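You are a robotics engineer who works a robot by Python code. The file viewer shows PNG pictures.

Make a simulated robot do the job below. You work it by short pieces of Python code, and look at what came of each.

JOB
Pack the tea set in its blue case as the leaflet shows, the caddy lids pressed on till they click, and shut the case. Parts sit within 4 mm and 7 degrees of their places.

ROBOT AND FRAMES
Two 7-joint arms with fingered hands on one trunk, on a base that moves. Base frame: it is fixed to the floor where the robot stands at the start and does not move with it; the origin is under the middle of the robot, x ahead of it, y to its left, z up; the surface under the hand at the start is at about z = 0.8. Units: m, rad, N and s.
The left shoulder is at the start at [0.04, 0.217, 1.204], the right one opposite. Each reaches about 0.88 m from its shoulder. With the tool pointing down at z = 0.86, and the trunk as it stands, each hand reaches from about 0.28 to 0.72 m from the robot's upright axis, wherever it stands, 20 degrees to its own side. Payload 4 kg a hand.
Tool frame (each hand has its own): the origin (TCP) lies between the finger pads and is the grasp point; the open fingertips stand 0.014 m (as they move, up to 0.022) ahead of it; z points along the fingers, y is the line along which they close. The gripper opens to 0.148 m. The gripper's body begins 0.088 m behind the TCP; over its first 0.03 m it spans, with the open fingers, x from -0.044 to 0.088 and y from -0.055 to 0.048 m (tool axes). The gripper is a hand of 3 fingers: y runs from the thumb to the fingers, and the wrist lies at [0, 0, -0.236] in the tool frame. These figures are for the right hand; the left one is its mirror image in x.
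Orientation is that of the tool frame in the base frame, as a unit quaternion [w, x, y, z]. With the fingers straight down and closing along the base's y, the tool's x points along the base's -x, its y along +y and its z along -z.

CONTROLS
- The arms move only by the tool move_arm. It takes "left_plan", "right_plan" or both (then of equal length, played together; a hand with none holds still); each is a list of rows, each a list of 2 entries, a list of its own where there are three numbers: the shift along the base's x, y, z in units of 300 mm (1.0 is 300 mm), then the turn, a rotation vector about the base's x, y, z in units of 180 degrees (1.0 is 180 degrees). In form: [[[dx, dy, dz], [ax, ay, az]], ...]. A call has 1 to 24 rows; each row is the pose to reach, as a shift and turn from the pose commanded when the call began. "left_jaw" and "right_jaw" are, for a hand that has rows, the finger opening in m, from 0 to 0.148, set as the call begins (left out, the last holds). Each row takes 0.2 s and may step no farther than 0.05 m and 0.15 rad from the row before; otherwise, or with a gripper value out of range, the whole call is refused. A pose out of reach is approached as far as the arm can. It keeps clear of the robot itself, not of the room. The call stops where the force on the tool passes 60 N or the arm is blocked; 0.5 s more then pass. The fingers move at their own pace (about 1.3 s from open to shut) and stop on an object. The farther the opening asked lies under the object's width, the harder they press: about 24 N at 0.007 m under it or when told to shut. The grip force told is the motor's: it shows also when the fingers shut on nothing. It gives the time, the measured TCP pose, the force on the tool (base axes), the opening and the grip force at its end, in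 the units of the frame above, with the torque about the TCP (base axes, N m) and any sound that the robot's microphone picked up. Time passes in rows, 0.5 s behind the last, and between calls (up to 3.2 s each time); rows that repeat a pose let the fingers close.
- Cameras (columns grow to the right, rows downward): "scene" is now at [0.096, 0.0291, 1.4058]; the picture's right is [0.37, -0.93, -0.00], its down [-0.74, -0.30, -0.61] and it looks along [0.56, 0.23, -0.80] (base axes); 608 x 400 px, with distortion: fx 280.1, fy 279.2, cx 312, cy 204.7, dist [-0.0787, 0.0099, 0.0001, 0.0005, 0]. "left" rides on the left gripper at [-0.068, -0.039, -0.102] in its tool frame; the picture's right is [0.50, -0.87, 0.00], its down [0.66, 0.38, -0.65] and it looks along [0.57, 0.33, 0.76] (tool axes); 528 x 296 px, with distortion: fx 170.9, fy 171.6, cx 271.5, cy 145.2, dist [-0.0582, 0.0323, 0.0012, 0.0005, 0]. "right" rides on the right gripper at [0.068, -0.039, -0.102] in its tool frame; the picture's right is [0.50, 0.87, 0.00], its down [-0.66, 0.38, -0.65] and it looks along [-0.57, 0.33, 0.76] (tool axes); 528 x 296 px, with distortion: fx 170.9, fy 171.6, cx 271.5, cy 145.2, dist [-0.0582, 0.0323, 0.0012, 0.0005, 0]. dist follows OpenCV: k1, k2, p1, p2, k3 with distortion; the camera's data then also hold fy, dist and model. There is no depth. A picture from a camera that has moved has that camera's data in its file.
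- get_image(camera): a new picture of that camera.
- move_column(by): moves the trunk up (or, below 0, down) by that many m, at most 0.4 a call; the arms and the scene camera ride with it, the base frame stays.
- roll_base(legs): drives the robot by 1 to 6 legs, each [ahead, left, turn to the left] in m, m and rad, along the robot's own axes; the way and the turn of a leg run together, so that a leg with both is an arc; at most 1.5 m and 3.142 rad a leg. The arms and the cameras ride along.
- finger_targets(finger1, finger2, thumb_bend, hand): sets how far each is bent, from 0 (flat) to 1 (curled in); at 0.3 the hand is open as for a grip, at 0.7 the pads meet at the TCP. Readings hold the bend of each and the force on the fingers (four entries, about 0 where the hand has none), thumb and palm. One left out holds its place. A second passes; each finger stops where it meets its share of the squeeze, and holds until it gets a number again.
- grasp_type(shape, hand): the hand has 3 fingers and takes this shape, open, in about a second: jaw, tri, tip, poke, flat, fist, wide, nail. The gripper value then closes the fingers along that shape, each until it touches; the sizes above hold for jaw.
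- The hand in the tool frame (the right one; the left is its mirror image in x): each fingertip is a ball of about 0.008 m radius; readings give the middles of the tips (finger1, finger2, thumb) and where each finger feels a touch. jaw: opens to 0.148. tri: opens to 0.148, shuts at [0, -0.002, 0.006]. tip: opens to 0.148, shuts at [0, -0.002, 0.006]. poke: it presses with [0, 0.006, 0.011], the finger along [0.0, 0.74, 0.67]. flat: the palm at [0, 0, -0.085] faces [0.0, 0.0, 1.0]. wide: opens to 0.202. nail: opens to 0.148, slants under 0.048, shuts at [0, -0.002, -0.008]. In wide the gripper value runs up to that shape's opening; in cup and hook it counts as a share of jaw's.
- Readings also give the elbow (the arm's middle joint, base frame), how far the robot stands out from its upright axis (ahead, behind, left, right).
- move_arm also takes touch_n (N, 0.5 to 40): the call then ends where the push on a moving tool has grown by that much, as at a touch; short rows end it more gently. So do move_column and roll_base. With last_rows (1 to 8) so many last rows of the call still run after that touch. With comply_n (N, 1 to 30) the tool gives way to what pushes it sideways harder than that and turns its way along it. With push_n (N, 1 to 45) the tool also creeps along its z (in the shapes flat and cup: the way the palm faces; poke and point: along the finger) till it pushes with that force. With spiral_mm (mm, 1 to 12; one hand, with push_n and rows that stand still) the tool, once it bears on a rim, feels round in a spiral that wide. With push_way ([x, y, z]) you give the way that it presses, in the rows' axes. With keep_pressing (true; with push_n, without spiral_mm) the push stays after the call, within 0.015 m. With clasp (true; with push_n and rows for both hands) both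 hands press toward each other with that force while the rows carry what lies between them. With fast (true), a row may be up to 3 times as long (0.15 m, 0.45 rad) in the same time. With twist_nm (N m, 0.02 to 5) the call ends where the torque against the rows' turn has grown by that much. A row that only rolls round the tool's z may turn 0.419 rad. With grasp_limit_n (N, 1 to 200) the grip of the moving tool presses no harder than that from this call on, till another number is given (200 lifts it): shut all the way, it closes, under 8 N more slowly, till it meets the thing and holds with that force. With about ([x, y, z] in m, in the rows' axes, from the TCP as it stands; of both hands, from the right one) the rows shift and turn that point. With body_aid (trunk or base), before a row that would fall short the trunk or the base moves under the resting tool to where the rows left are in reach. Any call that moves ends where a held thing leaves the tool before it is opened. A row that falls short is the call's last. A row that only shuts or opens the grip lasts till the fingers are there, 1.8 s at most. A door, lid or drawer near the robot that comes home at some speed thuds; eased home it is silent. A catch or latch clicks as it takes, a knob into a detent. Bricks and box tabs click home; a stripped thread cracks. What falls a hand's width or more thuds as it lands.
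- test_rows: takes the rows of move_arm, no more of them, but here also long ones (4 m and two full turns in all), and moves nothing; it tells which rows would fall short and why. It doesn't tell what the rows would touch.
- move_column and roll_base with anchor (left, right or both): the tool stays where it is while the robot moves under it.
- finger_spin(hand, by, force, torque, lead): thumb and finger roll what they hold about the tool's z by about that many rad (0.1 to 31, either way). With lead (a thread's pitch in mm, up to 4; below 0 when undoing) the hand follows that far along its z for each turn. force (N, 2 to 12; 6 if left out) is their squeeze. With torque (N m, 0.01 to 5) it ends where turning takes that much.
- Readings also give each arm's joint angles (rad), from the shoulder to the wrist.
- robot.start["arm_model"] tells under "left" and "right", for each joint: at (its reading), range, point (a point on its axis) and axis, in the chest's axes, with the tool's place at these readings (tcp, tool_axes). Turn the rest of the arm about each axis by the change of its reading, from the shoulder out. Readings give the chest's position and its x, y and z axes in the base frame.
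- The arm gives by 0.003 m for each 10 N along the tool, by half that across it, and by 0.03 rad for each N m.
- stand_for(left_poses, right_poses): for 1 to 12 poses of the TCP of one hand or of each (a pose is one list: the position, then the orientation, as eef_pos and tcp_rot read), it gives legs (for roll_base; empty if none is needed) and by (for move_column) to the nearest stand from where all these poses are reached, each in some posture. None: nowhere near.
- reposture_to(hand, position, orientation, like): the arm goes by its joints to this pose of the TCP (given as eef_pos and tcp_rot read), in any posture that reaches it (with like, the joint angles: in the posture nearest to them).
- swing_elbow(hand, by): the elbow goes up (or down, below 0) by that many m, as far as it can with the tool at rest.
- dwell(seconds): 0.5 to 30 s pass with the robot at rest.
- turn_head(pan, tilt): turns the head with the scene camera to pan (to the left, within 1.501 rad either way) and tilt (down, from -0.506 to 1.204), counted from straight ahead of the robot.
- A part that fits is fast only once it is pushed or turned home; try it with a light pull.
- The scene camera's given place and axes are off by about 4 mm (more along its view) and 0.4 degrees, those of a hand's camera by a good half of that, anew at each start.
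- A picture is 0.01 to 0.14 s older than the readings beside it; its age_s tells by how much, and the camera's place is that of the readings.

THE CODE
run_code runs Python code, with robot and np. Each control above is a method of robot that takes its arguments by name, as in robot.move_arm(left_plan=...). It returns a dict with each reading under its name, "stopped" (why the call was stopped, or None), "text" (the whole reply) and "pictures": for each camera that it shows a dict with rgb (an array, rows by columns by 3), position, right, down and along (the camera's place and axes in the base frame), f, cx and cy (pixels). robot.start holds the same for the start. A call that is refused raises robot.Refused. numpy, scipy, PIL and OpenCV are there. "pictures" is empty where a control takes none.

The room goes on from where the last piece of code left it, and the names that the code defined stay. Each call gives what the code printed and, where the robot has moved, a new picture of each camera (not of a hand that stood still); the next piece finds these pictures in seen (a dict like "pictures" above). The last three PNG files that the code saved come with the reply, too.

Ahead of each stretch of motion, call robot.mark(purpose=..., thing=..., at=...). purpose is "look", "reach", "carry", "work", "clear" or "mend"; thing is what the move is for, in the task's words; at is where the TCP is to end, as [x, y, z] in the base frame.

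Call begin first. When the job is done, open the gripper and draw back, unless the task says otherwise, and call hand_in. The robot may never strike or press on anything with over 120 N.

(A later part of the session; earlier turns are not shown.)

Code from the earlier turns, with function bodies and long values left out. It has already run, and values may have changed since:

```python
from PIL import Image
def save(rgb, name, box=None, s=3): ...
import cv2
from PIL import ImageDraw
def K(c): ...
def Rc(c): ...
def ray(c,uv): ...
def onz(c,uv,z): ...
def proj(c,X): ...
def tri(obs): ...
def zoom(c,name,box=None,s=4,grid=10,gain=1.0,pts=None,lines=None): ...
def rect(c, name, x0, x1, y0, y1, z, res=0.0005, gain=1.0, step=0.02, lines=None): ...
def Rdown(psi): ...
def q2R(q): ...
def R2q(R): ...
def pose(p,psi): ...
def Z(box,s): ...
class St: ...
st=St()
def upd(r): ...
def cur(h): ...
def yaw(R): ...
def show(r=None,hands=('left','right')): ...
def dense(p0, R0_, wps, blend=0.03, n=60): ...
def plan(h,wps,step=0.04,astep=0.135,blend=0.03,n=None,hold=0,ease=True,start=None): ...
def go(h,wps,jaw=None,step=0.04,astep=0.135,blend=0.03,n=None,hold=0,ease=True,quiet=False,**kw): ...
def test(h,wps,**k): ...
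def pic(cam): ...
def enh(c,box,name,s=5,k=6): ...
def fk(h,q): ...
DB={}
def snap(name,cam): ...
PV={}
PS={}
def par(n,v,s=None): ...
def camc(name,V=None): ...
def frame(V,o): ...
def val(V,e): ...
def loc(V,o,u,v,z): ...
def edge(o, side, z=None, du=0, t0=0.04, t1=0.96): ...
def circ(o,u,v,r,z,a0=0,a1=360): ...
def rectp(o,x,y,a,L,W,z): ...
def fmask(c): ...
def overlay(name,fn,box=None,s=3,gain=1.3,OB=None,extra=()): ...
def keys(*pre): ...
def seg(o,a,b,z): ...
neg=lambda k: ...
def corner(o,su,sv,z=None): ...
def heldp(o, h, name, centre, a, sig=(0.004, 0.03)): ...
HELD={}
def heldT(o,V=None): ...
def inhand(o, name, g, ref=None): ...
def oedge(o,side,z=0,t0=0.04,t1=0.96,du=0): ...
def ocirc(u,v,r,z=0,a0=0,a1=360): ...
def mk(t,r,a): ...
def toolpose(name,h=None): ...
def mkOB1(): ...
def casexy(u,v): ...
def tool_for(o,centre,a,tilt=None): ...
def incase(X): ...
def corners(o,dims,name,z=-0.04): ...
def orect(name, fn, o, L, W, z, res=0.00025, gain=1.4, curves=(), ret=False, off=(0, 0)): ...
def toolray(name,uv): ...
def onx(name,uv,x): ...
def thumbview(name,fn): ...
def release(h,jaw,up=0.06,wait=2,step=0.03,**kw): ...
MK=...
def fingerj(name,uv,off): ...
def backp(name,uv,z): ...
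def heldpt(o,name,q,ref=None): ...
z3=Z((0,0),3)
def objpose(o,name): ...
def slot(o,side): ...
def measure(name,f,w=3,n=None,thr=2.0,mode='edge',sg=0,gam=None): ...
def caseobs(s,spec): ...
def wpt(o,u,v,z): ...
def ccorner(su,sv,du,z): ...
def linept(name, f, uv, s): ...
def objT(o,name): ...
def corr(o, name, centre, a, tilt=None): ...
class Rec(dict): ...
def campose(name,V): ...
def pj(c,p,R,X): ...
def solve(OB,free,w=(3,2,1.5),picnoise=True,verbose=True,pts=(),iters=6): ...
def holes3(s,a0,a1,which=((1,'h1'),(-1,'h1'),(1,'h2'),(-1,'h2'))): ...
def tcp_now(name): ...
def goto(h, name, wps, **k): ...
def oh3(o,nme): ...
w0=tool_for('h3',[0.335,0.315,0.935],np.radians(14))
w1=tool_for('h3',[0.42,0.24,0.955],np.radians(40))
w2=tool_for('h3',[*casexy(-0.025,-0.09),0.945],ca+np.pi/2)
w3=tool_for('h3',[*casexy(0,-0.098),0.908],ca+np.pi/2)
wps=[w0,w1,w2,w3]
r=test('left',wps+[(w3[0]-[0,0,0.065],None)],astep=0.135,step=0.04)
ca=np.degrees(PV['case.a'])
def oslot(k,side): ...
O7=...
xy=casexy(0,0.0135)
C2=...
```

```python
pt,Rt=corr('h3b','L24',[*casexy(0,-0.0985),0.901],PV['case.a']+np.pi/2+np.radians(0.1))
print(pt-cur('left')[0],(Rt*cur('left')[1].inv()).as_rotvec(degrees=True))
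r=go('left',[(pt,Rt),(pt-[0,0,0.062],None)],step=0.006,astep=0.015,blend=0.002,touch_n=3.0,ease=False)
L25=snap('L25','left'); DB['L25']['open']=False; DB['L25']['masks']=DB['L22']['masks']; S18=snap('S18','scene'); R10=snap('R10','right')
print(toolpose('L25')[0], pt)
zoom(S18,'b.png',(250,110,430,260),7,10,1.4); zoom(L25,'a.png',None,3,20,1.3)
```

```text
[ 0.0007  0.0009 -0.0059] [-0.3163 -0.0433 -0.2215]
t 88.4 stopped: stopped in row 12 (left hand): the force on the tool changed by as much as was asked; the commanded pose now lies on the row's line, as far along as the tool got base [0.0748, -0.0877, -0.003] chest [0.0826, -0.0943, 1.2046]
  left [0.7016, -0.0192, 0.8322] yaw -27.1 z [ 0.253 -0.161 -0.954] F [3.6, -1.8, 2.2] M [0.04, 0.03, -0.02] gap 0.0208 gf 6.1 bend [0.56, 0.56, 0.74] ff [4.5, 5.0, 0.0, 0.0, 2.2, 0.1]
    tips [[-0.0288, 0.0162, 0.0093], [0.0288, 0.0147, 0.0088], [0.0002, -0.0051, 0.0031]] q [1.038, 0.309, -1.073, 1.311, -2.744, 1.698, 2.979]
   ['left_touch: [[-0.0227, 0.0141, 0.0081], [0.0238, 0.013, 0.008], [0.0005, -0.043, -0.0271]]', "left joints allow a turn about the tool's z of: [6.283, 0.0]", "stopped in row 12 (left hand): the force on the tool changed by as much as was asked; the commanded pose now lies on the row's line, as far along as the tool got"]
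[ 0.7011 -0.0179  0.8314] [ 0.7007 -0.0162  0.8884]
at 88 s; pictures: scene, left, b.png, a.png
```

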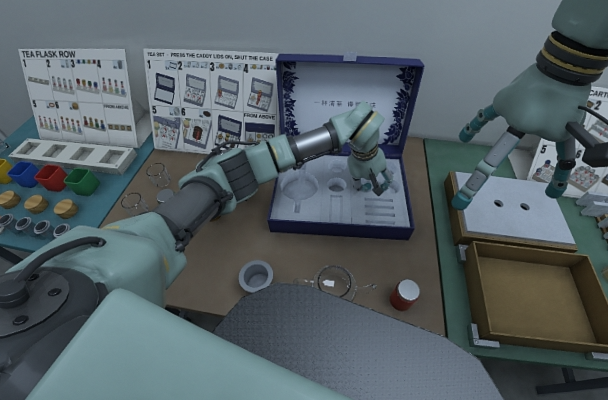

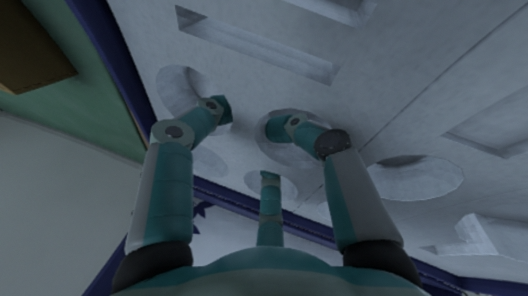

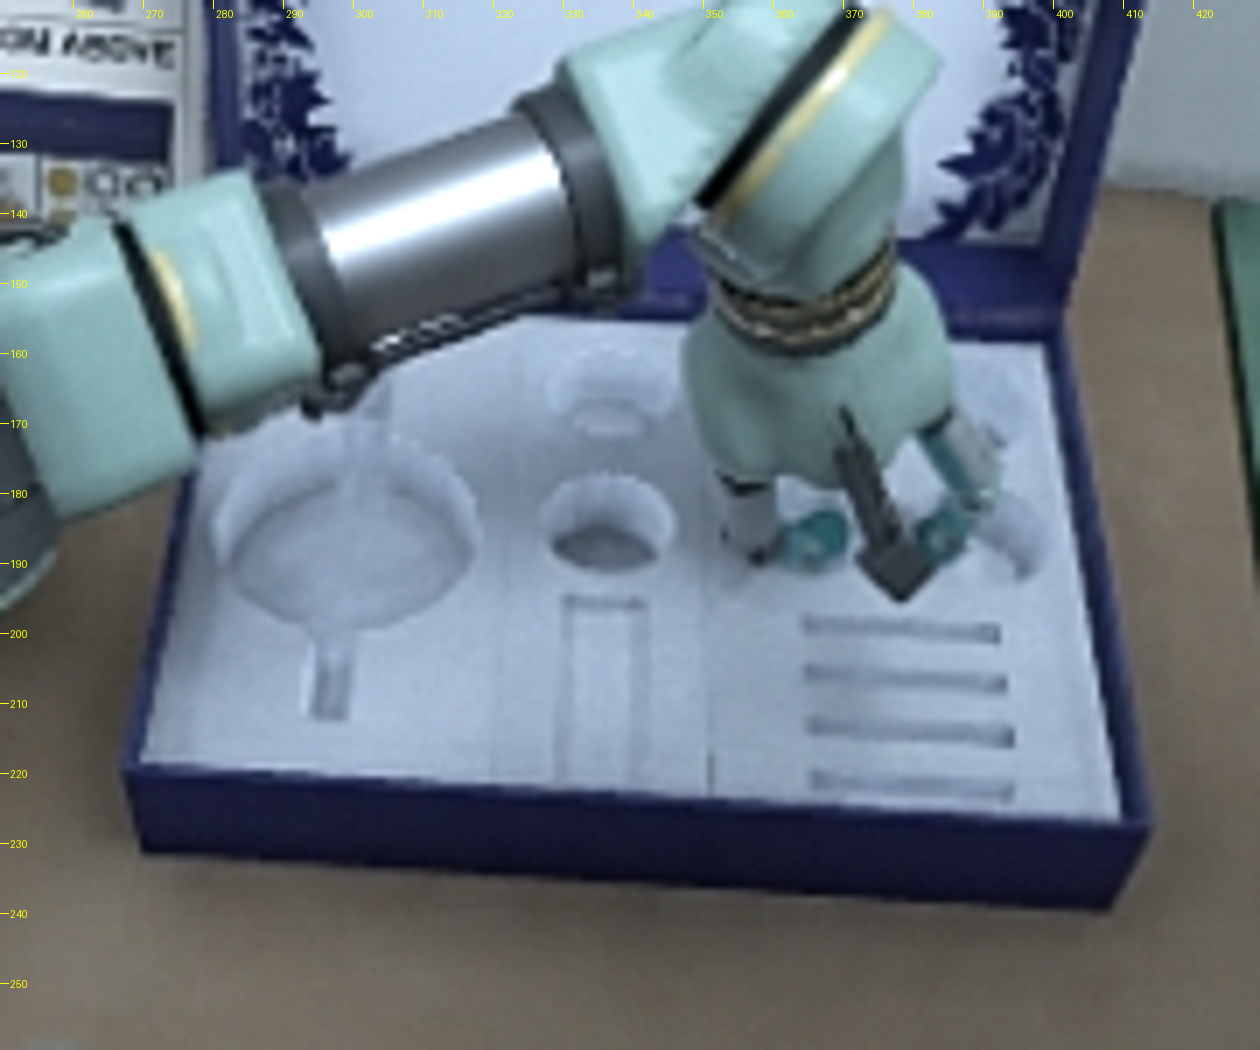

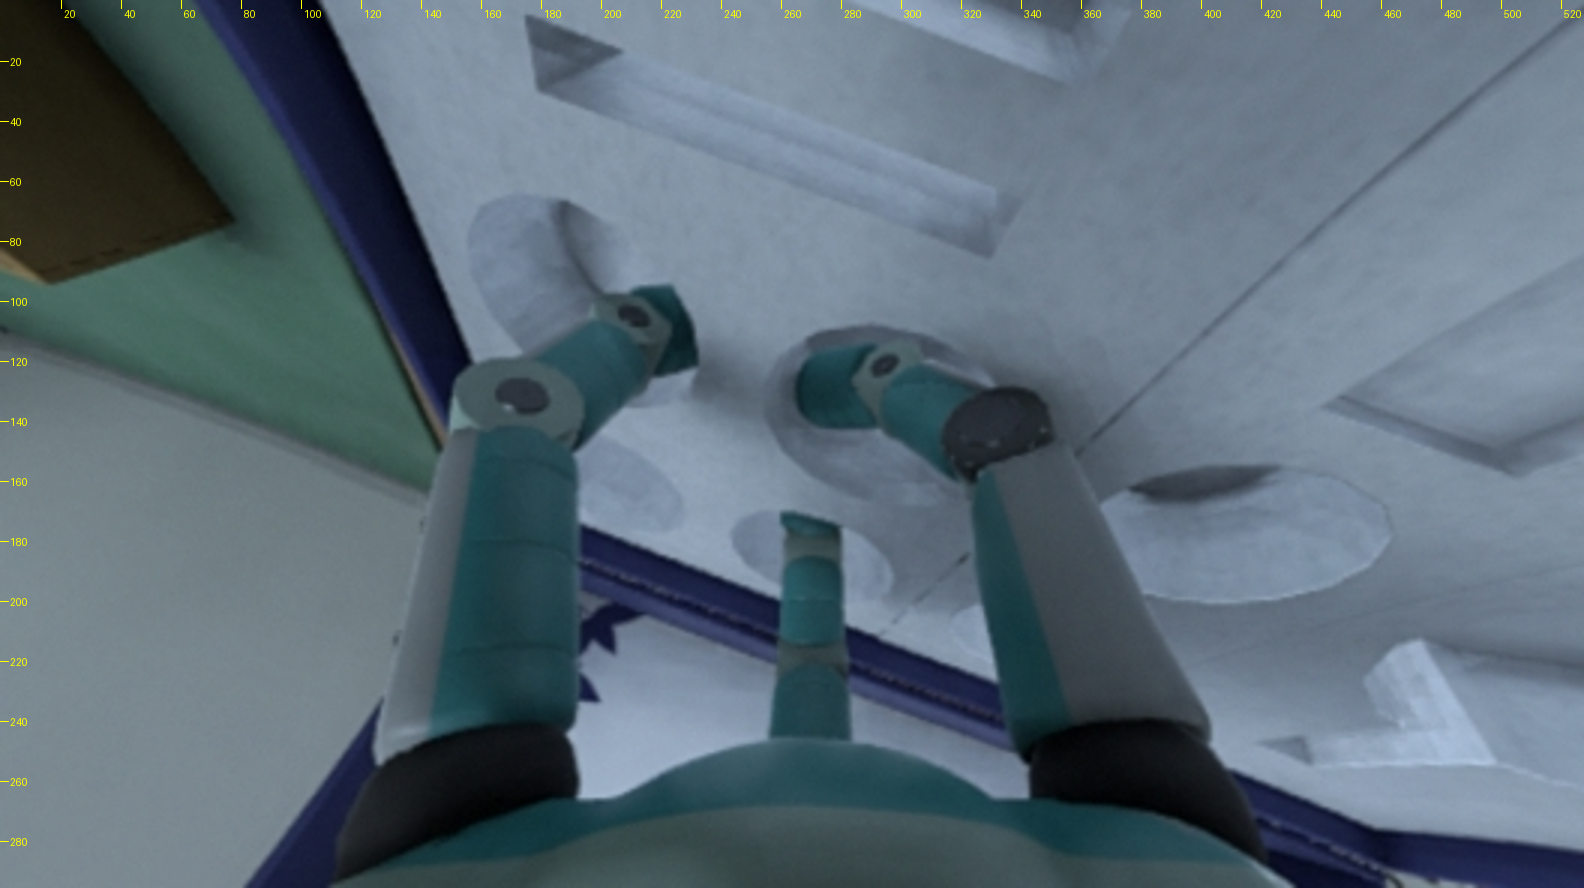

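```python
def pano(name,fn,h0,h1,e0,e1,res=0.08,gain=1.6):
    c=camc(name);hs=np.radians(np.arange(h1,h0,-res));es=np.radians(np.arange(e1,e0,-res));E,Hh=np.meshgrid(es,hs,indexing='ij')
    D=np.stack([np.cos(E)*np.cos(Hh),np.cos(E)*np.sin(Hh),np.sin(E)],-1).reshape(-1,3);X=c['position']+D
    uv=proj(c,X).reshape(E.shape+(2,)).astype(np.float32);q=D@Rc(c);bad=((q[:,2]<=0)|(np.hypot(q[:,0],q[:,1])>2.1*q[:,2])).reshape(E.shape)
    out=cv2.remap(np.asarray(c['rgb']).astype(np.uint8),uv[...,0],uv[...,1],cv2.INTER_CUBIC).astype(float)*gain;out[bad]=0
    im=Image.fromarray(np.clip(out,0,255).astype(np.uint8));d=ImageDraw.Draw(im)
    for h in range(int(h0//10+1)*10,int(h1),10): d.text(((h1-h)/res,2),str(h),fill=(255,255,0))
    if fn: im.save(fn)
    return im
ims=[pano(n,None,130,250,-22,0) for n in('L0','L9','L10','L12','L13')]
M=Image.new('RGB',(ims[0].width,sum(i.height for i in ims)));y=0
for i in ims: M.paste(i,(0,y));y+=i.height
M.save('a.png')
def lookat(name,X,size=0.16,n=480,gain=1.8):
    c=camc(name);d=np.array(X)-c['position'];D=np.linalg.norm(d);d/=D;r=np.cross(d,[0,0,1.]);r/=np.linalg.norm(r);dn=np.cross(d,r)
    a=np.linspace(-size/2,size/2,n);B,A=np.meshgrid(a,a,indexing='ij');Xs=np.array(X)+A.reshape(-1,1)*r+B.reshape(-1,1)*dn
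    uv=proj(c,Xs).reshape(n,n,2).astype(np.float32);out=cv2.remap(np.asarray(c['rgb']).astype(np.uint8),uv[...,0],uv[...,1],cv2.INTER_CUBIC).astype(float)*gain
    im=Image.fromarray(np.clip(out,0,255).astype(np.uint8));ImageDraw.Draw(im).text((2,2),name+' el %.0f'%np.degrees(np.arcsin(-d[2])),fill=(255,255,0))
    def f(P):
        v=np.array(P)-c['position'];v=v/(v@d)[:,None]*D;return np.c_[(v@r/size+.5)*(n-1),(v@dn/size+.5)*(n-1)]
    im.fmap=f;return im
def sheet(ims,fn,cols=3):
    w,h=ims[0].size;M=Image.new('RGB',(w*cols,h*((len(ims)+cols-1)//cols)))
    for i,im in enumerate(ims): M.paste(im,((i%cols)*w,(i//cols)*h))
    M.save(fn)
sheet([lookat(n,[0.385,-0.02,0.835],0.2) for n in('S0','R0','R2','L8','L22','S17')],'b.png')
```

```text
at 88 s; pictures: a.png, b.png
```

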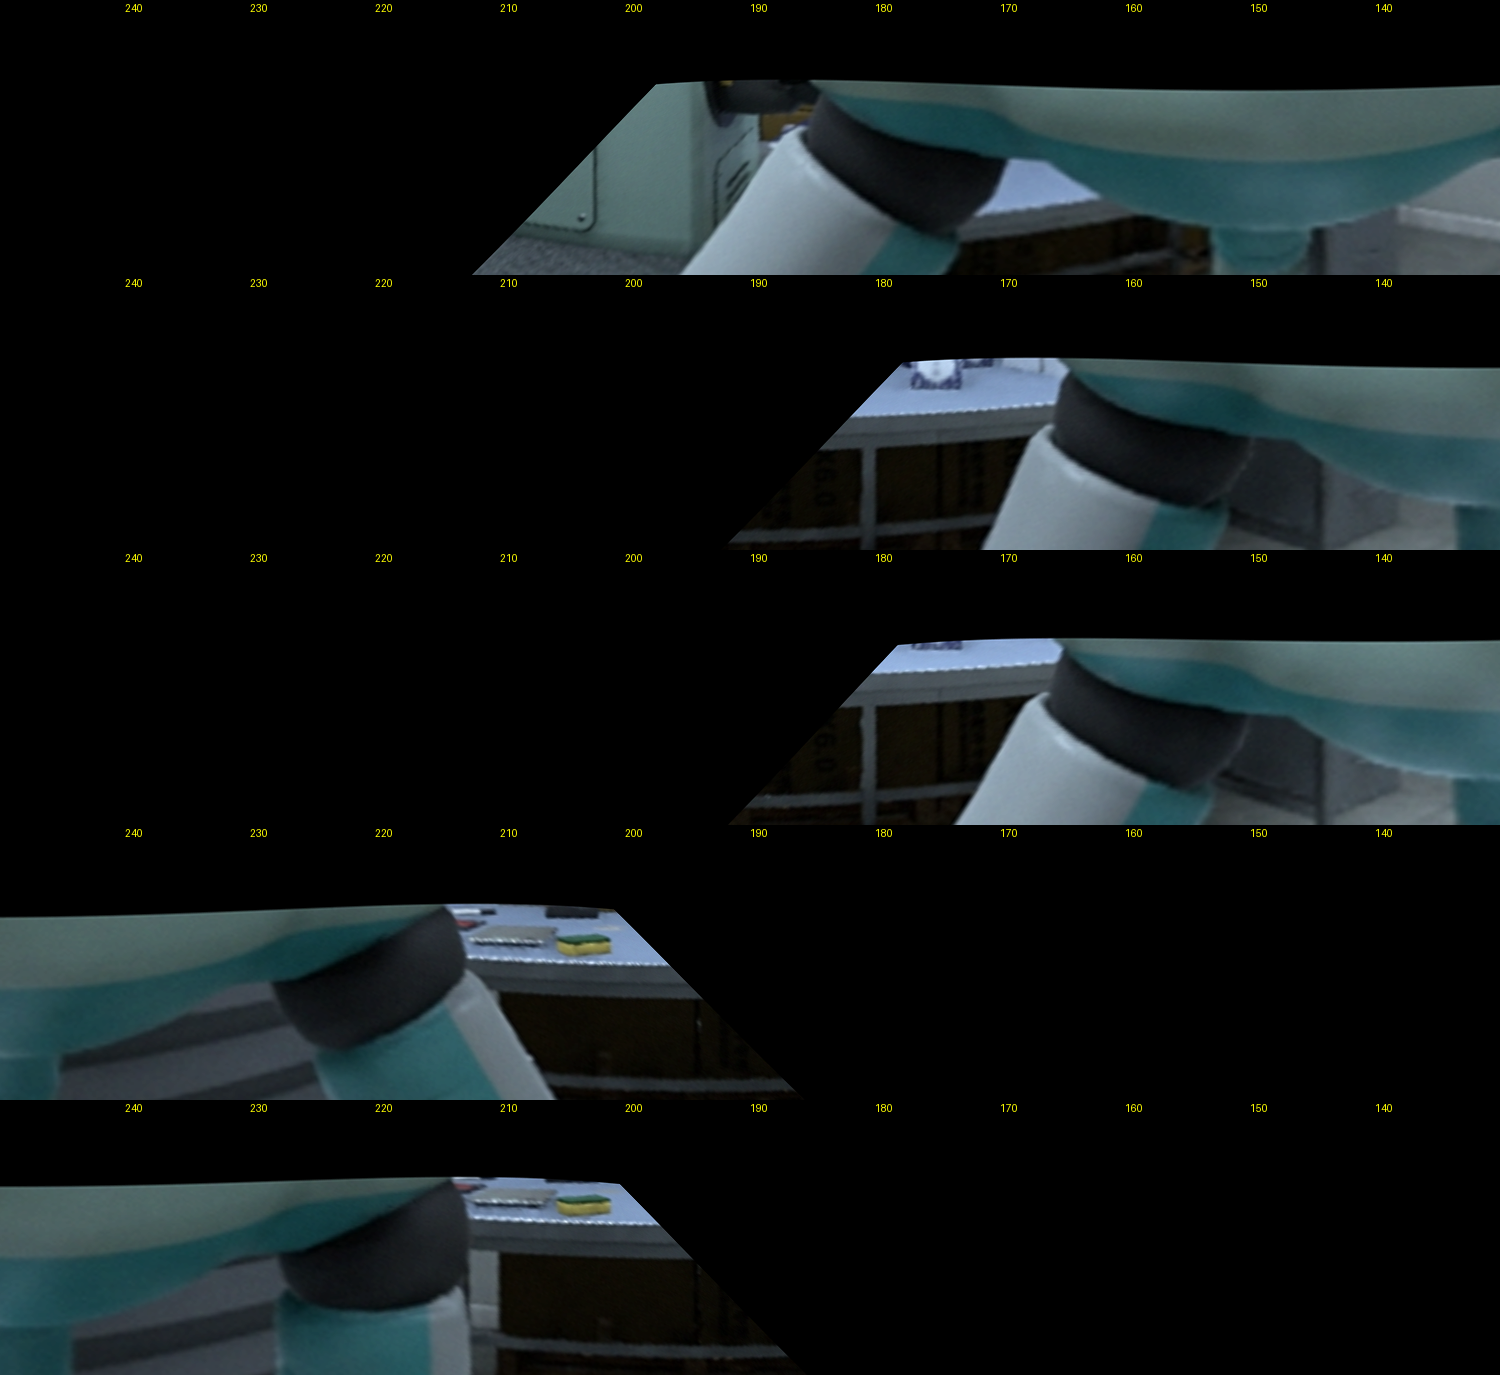

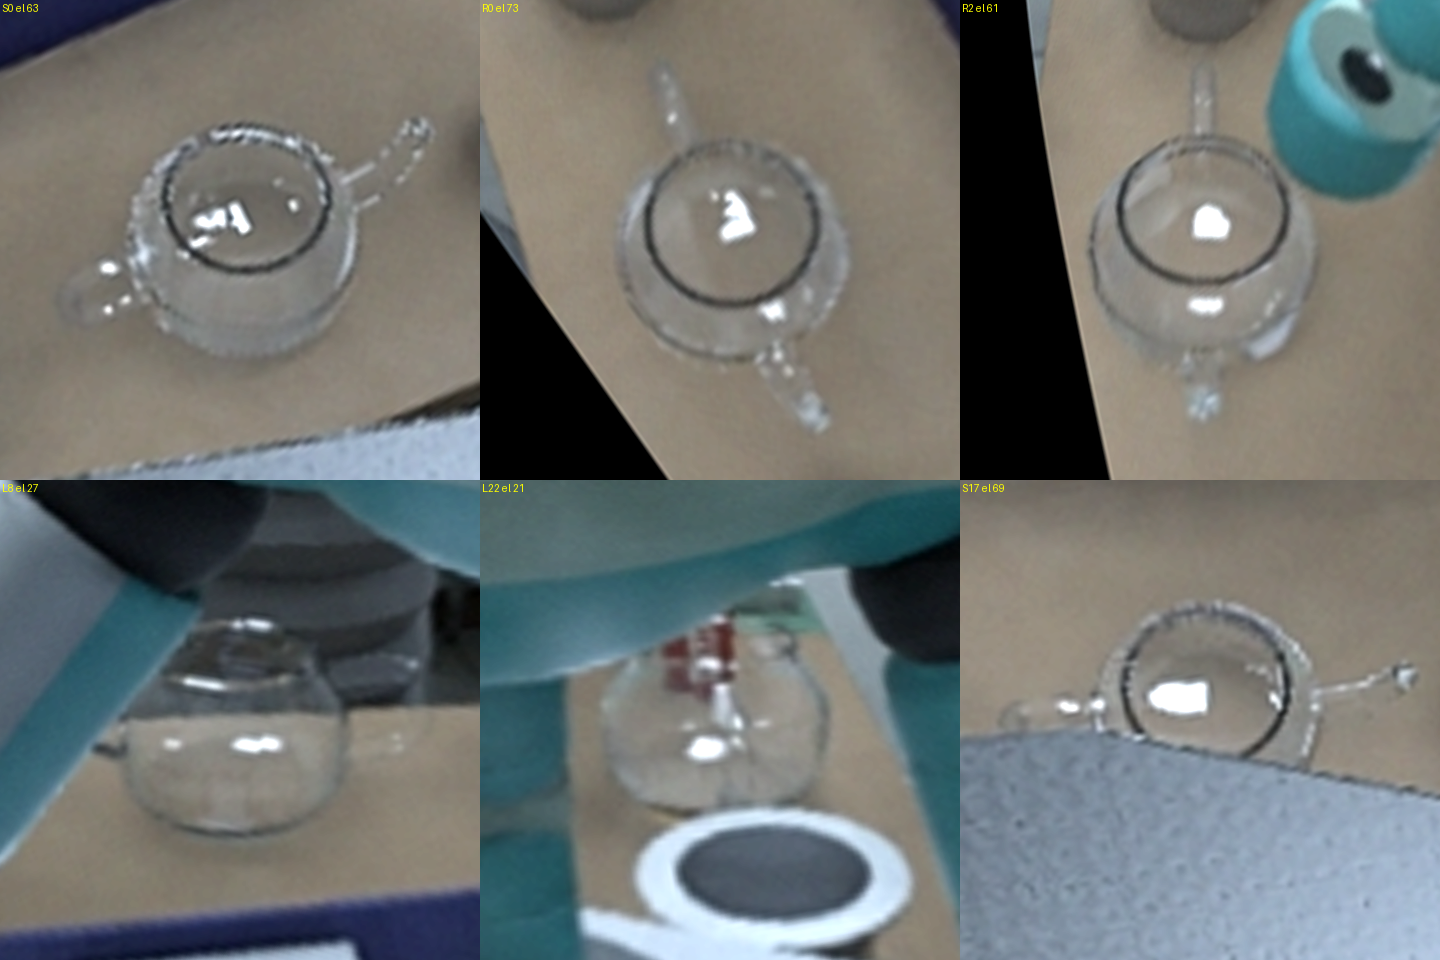

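```python
def cyl(o,x,y,r,z):
    par(o+'.x',x,0.01);par(o+'.y',y,0.01);par(o+'.r',r,0.005);par(o+'.z',z,0.01)
def ring(o,r=None,z=None,a0=0,a1=360): return circ(None,o+'.x',o+'.y',r or o+'.r',z if z is not None else o+'.z',a0,a1)
def tric(obs): return tri([(camc(n),uv) for n,uv in obs])
zs0=Z((280,200),6);zr=Z((230,0),5)
X,e=tric([('S1',zs0(661,389)),('R0',z3(960,148)),('R2',zr(772,191))]);print('rim',X,e)
sp,e=tric([('S1',zs0(878,412)),('R0',z3(840,116)),('R2',zr(577,136))]);print('spout tip',sp,e)
hd,e=tric([('S1',zs0(410,400)),('R0',z3(1060,179)),('R2',zr(928,246))]);print('handle end',hd,e)
cyl('pot',X[0],X[1],0.031,X[2])
D=dict(mode='dark',thr=3,gam=1.0)
OP=[(s,ring('pot'),D) for s in('S0','S1','R0','R2','R9','R6')]+[('S17',ring('pot',a0=-110,a1=100),D)]
solve(OP,keys('pot'),w=(3,2),picnoise=False)
c0=np.array([PV['pot.x'],PV['pot.y']]);print('spout heading',np.degrees(np.arctan2(*(sp[:2]-c0)[::-1])),np.linalg.norm(sp[:2]-c0),'handle',np.degrees(np.arctan2(*(hd[:2]-c0)[::-1])),np.linalg.norm(hd[:2]-c0))
def drawrings(im,c0,prof,col=(255,0,0)):
    d=ImageDraw.Draw(im);a=np.linspace(0,2*np.pi,60)
    for r,z in prof: d.line([tuple(p) for p in im.fmap(np.c_[c0[0]+r*np.cos(a),c0[1]+r*np.sin(a),np.full(60,z)])],fill=col)
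    return im
prof=[(0.034,0.8),(0.046,0.83),(PV['pot.r'],PV['pot.z'])]
sheet([drawrings(lookat(n,[*c0,0.835],0.14),c0,prof) for n in('S0','R0','R2','L8','L22','L20')],'b.png')
```

```text
rim [ 0.3861 -0.0246  0.8694] [array([0.4, 0.7]), array([ 0.1, -0.3]), array([-0.1,  1.2])]
spout tip [ 0.4096 -0.0992  0.8629] [array([0.4, 0.3]), array([ 0.6, -0.2]), array([-0.4,  0.7])]
handle end [0.364  0.0579 0.8464] [array([ 0.2, -0.6]), array([ 1.4, -1.2]), array([-1.5,  0.7])]
median |res| px: {'R0': 0.34, 'R2': 0.69, 'R6': 0.39, 'R9': 0.66, 'S0': 0.26, 'S1': 0.42, 'S17': 0.47} lost [] pts []
pot.x=388.2(0.1)  pot.y=-23.1(0.1)  pot.r=32.2(0.1)  pot.z=865.5(0.3)
spout heading -74.29797818147107 0.07908146928203616 handle 106.6494354503892 0.0846020555092282
at 88 s; pictures: b.png
```

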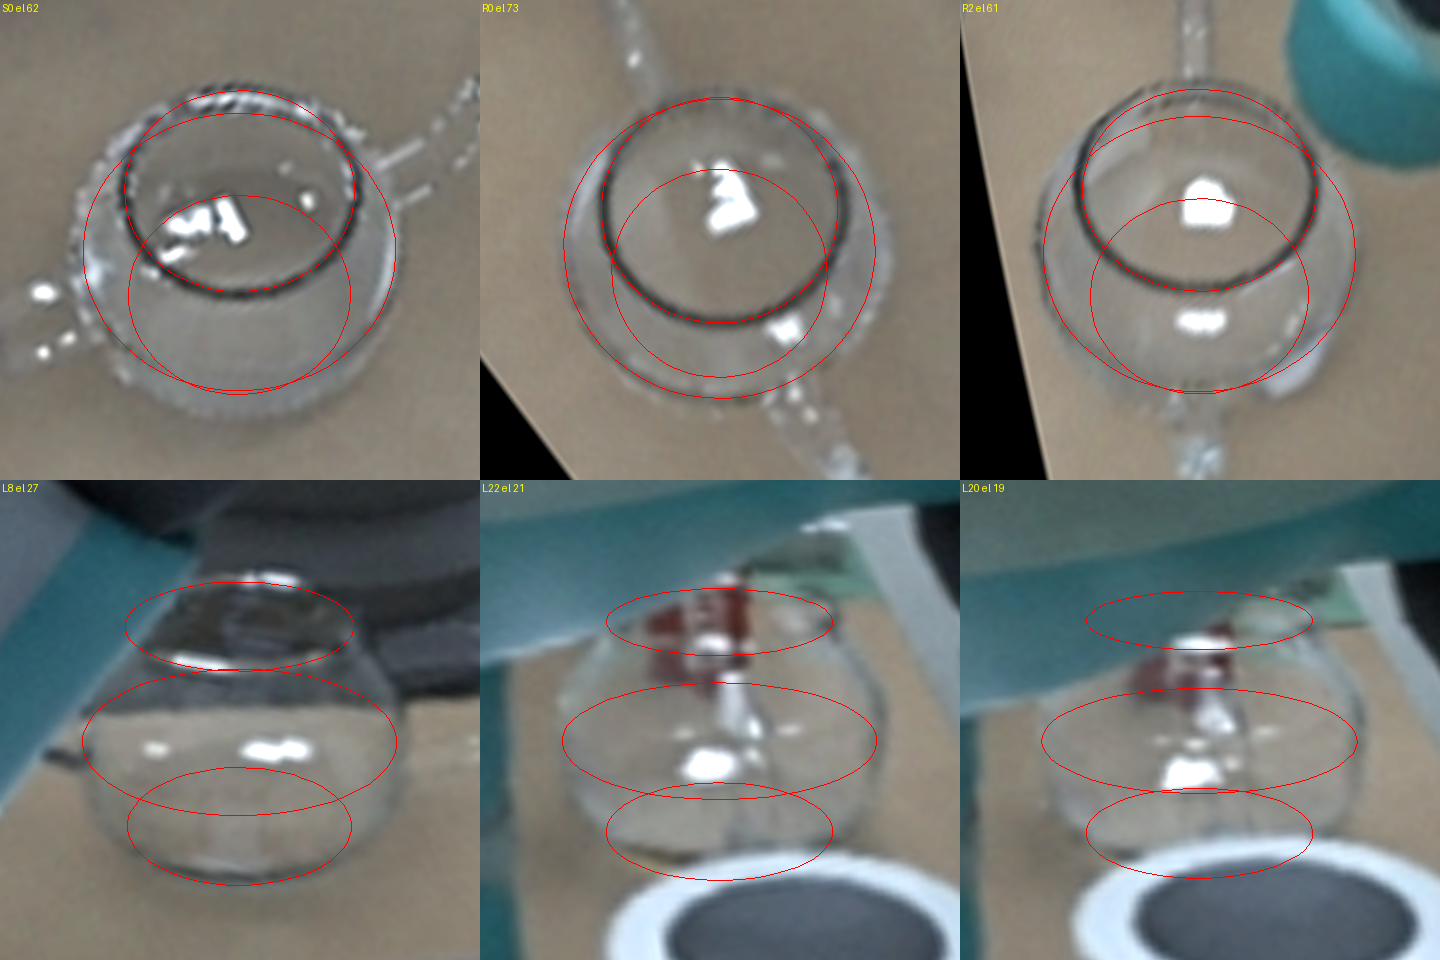

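```python
t=np.linspace(0,1,60)
def dr(name,fn,box,s,fs,gain=1.6): overlay(name,fn,box,s,gain,OB=[],extra=fs)
dr('L14','a.png',(260,0,460,150),6,[inhand('h2','L14',ocirc(0,0,0.049,-d,-120,60)) for d in(0,0.026,0.030,0.034)])
dr('L5','b.png',(150,0,340,160),6,[inhand('h1','L5',ocirc(0,h,0.025,-d,0,180)) for d in(0,0.026,0.030,0.034) for h in('i1.h1','i1.h2')])
dr('L20','c.png',(175,25,350,180),6,[circ('i3',(lambda V,sg=sg:sg*V['i3.hu']),'i3.h1','i3.hr',PV['i3.z']-d,-180,0) for d in(0,0.02,0.025,0.03) for sg in(1,-1)])
```

```text
at 88 s; pictures: a.png, b.png, c.png
```

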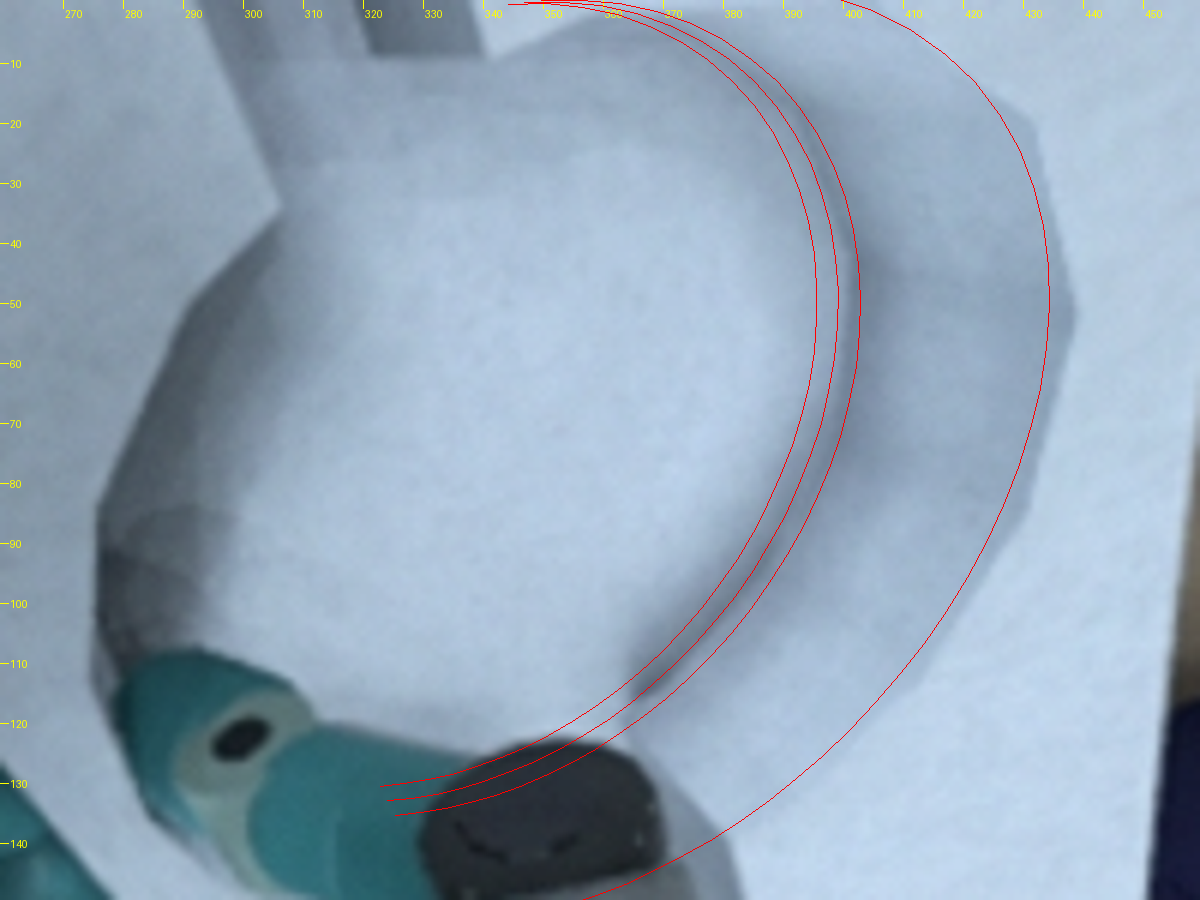

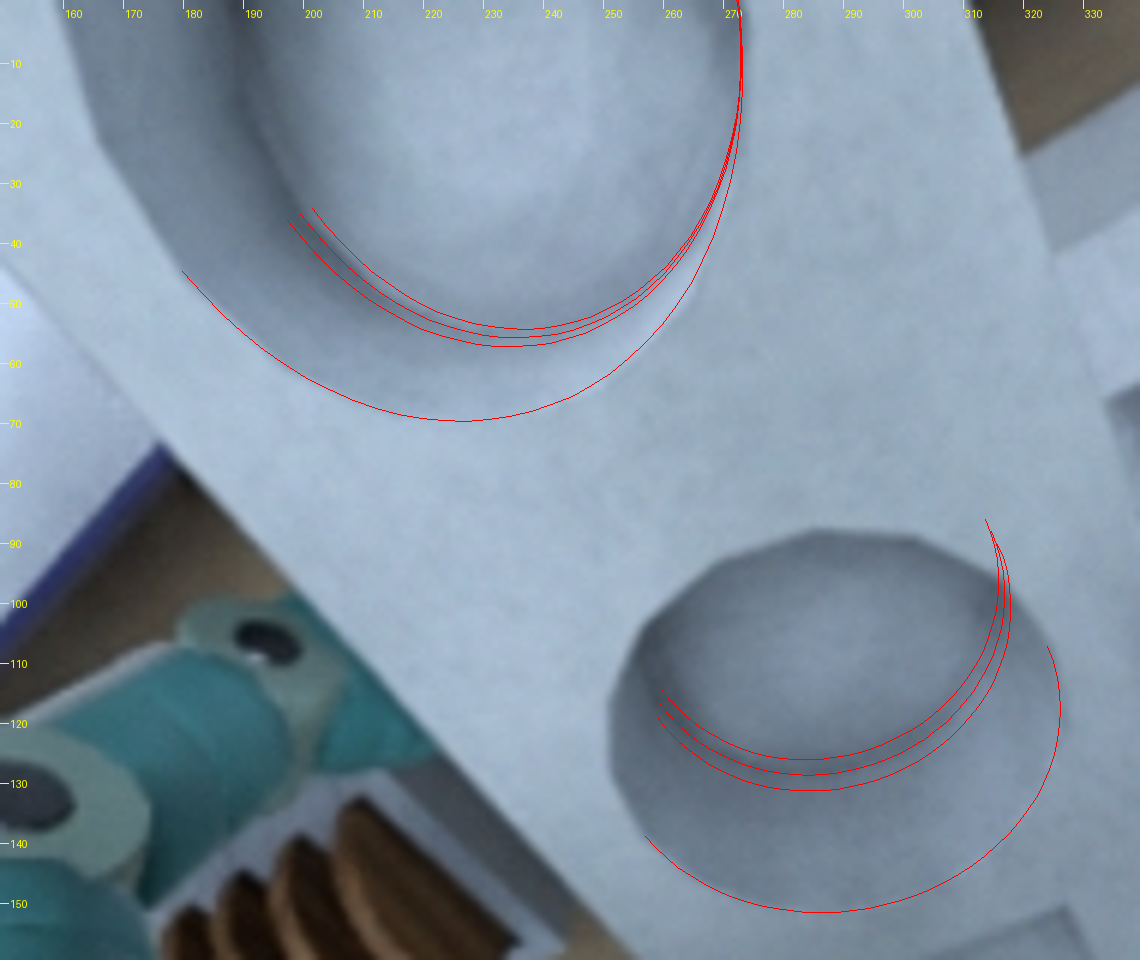

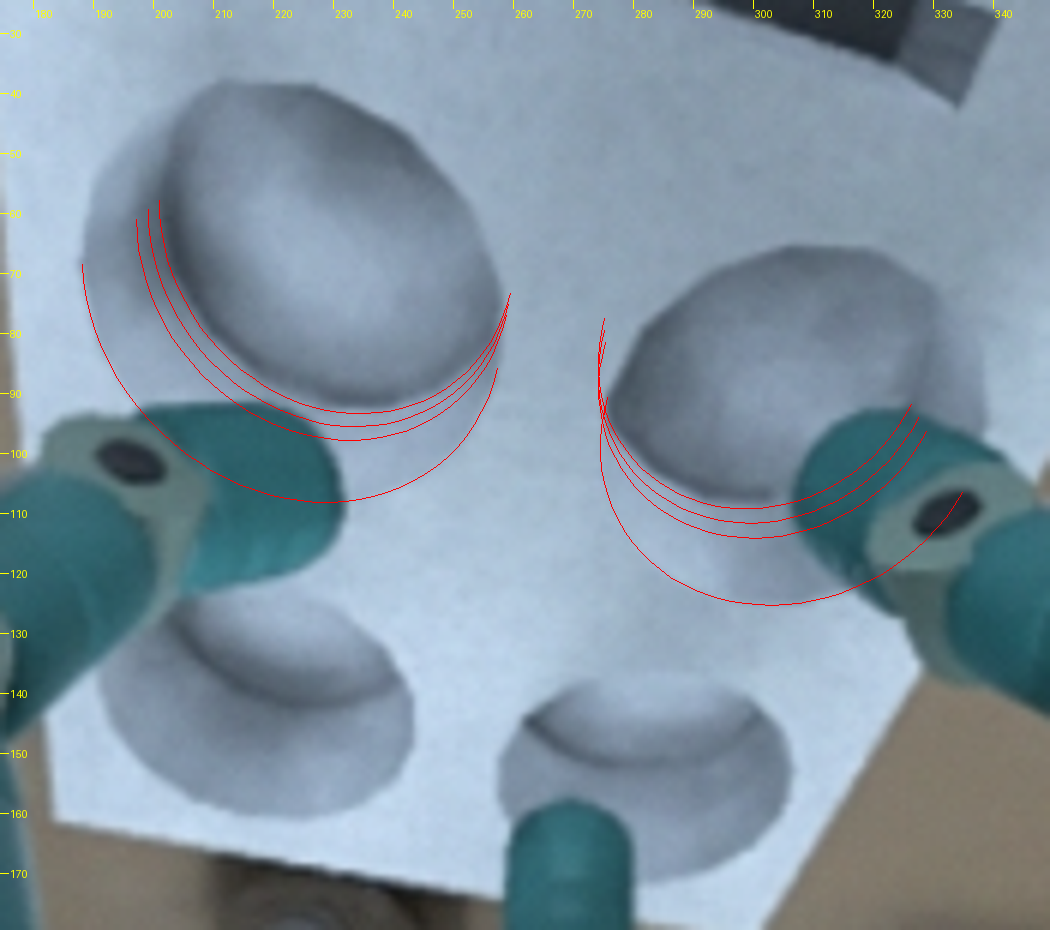

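```python
import inspect
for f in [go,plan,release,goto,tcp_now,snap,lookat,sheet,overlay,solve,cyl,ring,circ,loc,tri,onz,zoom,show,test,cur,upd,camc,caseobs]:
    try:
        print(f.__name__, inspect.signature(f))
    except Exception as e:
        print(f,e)
print(st.r['text'])
print({k:(round(v,4) if np.isscalar(v) else v) for k,v in PV.items()})
```

```text
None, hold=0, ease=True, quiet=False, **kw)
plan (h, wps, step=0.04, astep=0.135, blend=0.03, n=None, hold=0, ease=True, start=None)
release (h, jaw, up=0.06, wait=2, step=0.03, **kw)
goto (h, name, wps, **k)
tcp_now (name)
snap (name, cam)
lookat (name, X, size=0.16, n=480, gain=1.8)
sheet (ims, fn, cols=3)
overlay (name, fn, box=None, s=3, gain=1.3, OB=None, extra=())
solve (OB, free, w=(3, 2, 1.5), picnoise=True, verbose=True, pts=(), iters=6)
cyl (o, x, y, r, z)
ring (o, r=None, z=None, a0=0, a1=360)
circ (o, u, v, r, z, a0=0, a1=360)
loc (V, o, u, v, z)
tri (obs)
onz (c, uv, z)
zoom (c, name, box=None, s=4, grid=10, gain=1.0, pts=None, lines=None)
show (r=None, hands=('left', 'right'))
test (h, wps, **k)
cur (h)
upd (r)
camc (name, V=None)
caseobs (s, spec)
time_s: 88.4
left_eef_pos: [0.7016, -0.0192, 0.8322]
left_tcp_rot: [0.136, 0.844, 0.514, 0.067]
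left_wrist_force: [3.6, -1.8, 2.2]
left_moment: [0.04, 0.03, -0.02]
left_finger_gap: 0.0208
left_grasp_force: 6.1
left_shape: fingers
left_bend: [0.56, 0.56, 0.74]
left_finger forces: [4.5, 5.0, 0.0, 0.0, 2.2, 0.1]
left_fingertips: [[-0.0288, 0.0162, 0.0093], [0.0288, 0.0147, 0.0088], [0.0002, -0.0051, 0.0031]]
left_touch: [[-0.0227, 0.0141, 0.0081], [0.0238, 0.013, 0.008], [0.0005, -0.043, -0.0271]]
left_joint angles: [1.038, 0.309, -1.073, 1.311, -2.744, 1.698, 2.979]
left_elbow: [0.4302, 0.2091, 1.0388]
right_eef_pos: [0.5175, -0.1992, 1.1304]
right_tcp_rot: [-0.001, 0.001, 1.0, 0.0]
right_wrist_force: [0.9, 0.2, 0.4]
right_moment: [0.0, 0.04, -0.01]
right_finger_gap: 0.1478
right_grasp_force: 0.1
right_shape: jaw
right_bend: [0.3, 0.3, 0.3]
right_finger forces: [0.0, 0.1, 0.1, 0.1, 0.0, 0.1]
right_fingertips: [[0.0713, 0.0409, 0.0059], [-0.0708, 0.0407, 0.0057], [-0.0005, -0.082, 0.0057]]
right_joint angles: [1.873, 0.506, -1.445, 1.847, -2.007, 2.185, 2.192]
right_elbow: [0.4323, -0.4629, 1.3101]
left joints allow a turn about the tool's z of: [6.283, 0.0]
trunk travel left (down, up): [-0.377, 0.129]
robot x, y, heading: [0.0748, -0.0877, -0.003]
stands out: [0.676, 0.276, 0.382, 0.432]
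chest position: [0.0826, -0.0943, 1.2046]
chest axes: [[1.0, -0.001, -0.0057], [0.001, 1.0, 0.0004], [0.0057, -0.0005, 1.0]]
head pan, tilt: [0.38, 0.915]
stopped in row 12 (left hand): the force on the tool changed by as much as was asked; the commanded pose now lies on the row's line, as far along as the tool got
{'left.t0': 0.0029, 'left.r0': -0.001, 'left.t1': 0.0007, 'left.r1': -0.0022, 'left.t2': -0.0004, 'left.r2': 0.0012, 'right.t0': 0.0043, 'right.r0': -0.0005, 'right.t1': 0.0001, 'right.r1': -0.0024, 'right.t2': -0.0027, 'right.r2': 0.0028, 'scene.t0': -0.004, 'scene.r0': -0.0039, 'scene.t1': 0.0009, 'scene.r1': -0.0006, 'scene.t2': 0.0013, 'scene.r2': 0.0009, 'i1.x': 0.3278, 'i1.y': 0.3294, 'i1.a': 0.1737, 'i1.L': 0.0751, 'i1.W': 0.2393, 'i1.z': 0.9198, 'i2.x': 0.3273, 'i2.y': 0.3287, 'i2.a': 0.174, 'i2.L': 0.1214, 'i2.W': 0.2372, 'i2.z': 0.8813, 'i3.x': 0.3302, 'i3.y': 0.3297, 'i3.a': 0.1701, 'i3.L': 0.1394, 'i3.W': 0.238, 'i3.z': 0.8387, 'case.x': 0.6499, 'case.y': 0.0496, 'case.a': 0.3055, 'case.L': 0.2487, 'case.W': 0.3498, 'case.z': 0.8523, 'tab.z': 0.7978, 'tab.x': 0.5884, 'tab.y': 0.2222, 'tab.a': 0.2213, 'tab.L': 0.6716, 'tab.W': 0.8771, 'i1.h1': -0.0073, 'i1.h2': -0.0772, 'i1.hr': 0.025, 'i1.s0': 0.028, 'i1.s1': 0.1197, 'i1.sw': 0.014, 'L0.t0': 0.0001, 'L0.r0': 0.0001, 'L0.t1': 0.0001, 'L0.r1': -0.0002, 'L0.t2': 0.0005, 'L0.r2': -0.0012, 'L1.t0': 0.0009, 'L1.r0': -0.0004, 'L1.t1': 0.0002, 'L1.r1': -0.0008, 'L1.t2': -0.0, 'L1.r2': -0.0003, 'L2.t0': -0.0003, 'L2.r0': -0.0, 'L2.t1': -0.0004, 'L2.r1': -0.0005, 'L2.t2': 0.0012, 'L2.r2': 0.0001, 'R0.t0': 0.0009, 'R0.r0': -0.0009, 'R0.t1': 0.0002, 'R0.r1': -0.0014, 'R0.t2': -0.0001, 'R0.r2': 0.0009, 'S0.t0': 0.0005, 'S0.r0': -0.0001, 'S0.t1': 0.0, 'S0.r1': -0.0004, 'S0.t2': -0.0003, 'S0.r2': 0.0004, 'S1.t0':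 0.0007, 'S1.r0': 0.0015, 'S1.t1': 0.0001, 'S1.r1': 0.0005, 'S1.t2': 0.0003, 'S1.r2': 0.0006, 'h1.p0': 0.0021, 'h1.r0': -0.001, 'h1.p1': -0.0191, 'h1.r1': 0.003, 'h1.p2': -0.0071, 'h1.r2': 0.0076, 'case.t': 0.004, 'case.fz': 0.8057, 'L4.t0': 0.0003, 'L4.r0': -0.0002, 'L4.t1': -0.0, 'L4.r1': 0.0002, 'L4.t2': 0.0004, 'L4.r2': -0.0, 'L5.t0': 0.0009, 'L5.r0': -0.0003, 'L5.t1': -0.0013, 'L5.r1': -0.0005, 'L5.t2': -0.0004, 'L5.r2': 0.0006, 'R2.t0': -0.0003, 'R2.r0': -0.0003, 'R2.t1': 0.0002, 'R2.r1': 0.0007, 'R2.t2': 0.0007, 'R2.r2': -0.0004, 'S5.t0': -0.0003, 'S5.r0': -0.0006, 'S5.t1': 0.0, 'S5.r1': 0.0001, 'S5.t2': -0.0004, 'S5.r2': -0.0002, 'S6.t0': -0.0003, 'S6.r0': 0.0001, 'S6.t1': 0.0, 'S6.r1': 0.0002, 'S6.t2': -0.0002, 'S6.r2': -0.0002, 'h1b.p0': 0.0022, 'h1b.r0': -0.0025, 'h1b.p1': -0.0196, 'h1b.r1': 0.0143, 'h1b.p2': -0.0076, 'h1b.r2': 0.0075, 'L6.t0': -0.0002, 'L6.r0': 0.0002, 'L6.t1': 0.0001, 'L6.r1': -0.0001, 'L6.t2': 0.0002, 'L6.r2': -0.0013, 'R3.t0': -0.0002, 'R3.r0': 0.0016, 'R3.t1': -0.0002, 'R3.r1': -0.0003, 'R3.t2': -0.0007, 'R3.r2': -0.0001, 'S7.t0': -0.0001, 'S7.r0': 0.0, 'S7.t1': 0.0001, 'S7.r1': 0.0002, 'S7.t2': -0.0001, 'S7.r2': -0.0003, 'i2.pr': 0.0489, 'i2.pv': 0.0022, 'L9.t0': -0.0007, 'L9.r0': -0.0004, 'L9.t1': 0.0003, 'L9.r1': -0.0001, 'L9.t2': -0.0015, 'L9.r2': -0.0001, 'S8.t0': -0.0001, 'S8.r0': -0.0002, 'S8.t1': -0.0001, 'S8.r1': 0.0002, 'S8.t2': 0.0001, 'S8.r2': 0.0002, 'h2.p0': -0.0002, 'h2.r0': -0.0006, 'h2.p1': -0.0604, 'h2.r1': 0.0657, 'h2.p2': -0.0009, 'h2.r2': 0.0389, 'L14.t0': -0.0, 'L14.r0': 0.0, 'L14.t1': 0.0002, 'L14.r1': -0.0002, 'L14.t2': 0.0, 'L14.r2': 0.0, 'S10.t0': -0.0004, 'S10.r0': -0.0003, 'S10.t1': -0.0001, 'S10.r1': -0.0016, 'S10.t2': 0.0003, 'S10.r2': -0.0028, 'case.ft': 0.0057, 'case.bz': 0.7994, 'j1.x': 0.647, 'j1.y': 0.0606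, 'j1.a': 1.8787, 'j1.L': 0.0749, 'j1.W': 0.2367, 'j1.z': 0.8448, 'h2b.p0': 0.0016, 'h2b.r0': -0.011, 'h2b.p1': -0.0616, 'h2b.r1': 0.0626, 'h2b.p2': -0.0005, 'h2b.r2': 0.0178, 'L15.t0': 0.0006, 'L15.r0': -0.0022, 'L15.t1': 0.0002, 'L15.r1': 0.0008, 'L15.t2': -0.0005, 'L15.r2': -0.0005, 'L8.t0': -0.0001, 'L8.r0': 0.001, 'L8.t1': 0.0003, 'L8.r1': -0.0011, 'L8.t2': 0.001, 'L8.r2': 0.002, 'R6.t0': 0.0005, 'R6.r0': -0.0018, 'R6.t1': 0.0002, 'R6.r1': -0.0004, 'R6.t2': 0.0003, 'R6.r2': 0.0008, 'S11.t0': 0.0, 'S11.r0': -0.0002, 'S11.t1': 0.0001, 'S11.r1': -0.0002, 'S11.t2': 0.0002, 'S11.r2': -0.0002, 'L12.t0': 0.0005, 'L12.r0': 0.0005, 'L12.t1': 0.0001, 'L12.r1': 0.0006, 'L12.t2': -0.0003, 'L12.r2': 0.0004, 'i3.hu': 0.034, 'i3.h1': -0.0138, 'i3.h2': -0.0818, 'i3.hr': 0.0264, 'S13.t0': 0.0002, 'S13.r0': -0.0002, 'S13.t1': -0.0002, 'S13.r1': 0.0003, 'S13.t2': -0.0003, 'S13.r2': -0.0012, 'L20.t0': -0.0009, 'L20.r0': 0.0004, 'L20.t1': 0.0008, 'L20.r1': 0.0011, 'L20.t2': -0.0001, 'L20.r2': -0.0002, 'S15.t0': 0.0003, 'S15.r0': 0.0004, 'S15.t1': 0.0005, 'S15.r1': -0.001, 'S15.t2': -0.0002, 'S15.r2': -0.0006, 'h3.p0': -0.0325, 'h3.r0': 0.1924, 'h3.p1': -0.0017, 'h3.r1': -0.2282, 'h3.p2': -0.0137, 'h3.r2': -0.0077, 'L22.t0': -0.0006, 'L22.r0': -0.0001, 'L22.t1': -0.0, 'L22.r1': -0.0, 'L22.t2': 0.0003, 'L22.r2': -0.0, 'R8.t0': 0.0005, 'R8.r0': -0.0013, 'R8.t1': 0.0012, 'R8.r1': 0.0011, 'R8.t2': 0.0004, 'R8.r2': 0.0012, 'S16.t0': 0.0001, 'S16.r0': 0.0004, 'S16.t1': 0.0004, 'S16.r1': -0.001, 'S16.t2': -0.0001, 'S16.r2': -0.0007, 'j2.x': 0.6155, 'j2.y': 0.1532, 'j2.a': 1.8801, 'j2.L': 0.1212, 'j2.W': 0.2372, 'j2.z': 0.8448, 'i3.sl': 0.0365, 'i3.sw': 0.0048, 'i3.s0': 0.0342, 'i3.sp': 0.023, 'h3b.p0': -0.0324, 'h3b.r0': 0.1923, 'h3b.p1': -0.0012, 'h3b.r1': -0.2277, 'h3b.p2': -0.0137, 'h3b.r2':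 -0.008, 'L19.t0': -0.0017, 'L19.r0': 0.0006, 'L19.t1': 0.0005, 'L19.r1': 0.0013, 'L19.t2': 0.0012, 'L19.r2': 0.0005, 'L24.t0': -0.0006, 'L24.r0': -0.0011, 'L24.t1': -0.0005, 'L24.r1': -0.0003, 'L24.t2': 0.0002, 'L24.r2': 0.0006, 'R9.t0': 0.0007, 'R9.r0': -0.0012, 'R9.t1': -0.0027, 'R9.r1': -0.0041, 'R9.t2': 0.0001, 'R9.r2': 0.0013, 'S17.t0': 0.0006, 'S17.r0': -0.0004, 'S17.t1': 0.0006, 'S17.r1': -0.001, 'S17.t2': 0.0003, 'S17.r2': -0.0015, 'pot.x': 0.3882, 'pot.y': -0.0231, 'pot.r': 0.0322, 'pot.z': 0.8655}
at 88 s; pictures: none, as the robot has not moved
```

```python
from PIL import Image
for cam in ['scene','right','left']:
    p=robot.get_image(camera=cam)['pictures'][cam]
    Image.fromarray(p['rgb']).resize((p['rgb'].shape[1]*2,p['rgb'].shape[0]*2),Image.LANCZOS).save(f'{cam}.png')
print(list(DB.keys()))
```

```text
<lambda> (X, Y)
['S0', 'S1', 'S2', 'S3', 'L0', 'L1', 'R0', 'L2', 'S4', 'L3', 'L4', 'S5', 'L5', 'S6', 'R2', 'L6', 'S7', 'R3', 'L7', 'L8', 'L9', 'S8', 'R4', 'L10', 'L11', 'L12', 'S9', 'L13', 'L14', 'S10', 'R5', 'L15', 'S11', 'R6', 'L16', 'S12', 'L17', 'S13', 'L18', 'L19', 'S14', 'R7', 'L20', 'S15', 'L21', 'L22', 'S16', 'R8', 'L23', 'L24', 'S17', 'R9', 'L25', 'S18', 'R10']
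at 88 s; pictures: scene.png, right.png, left.png
```

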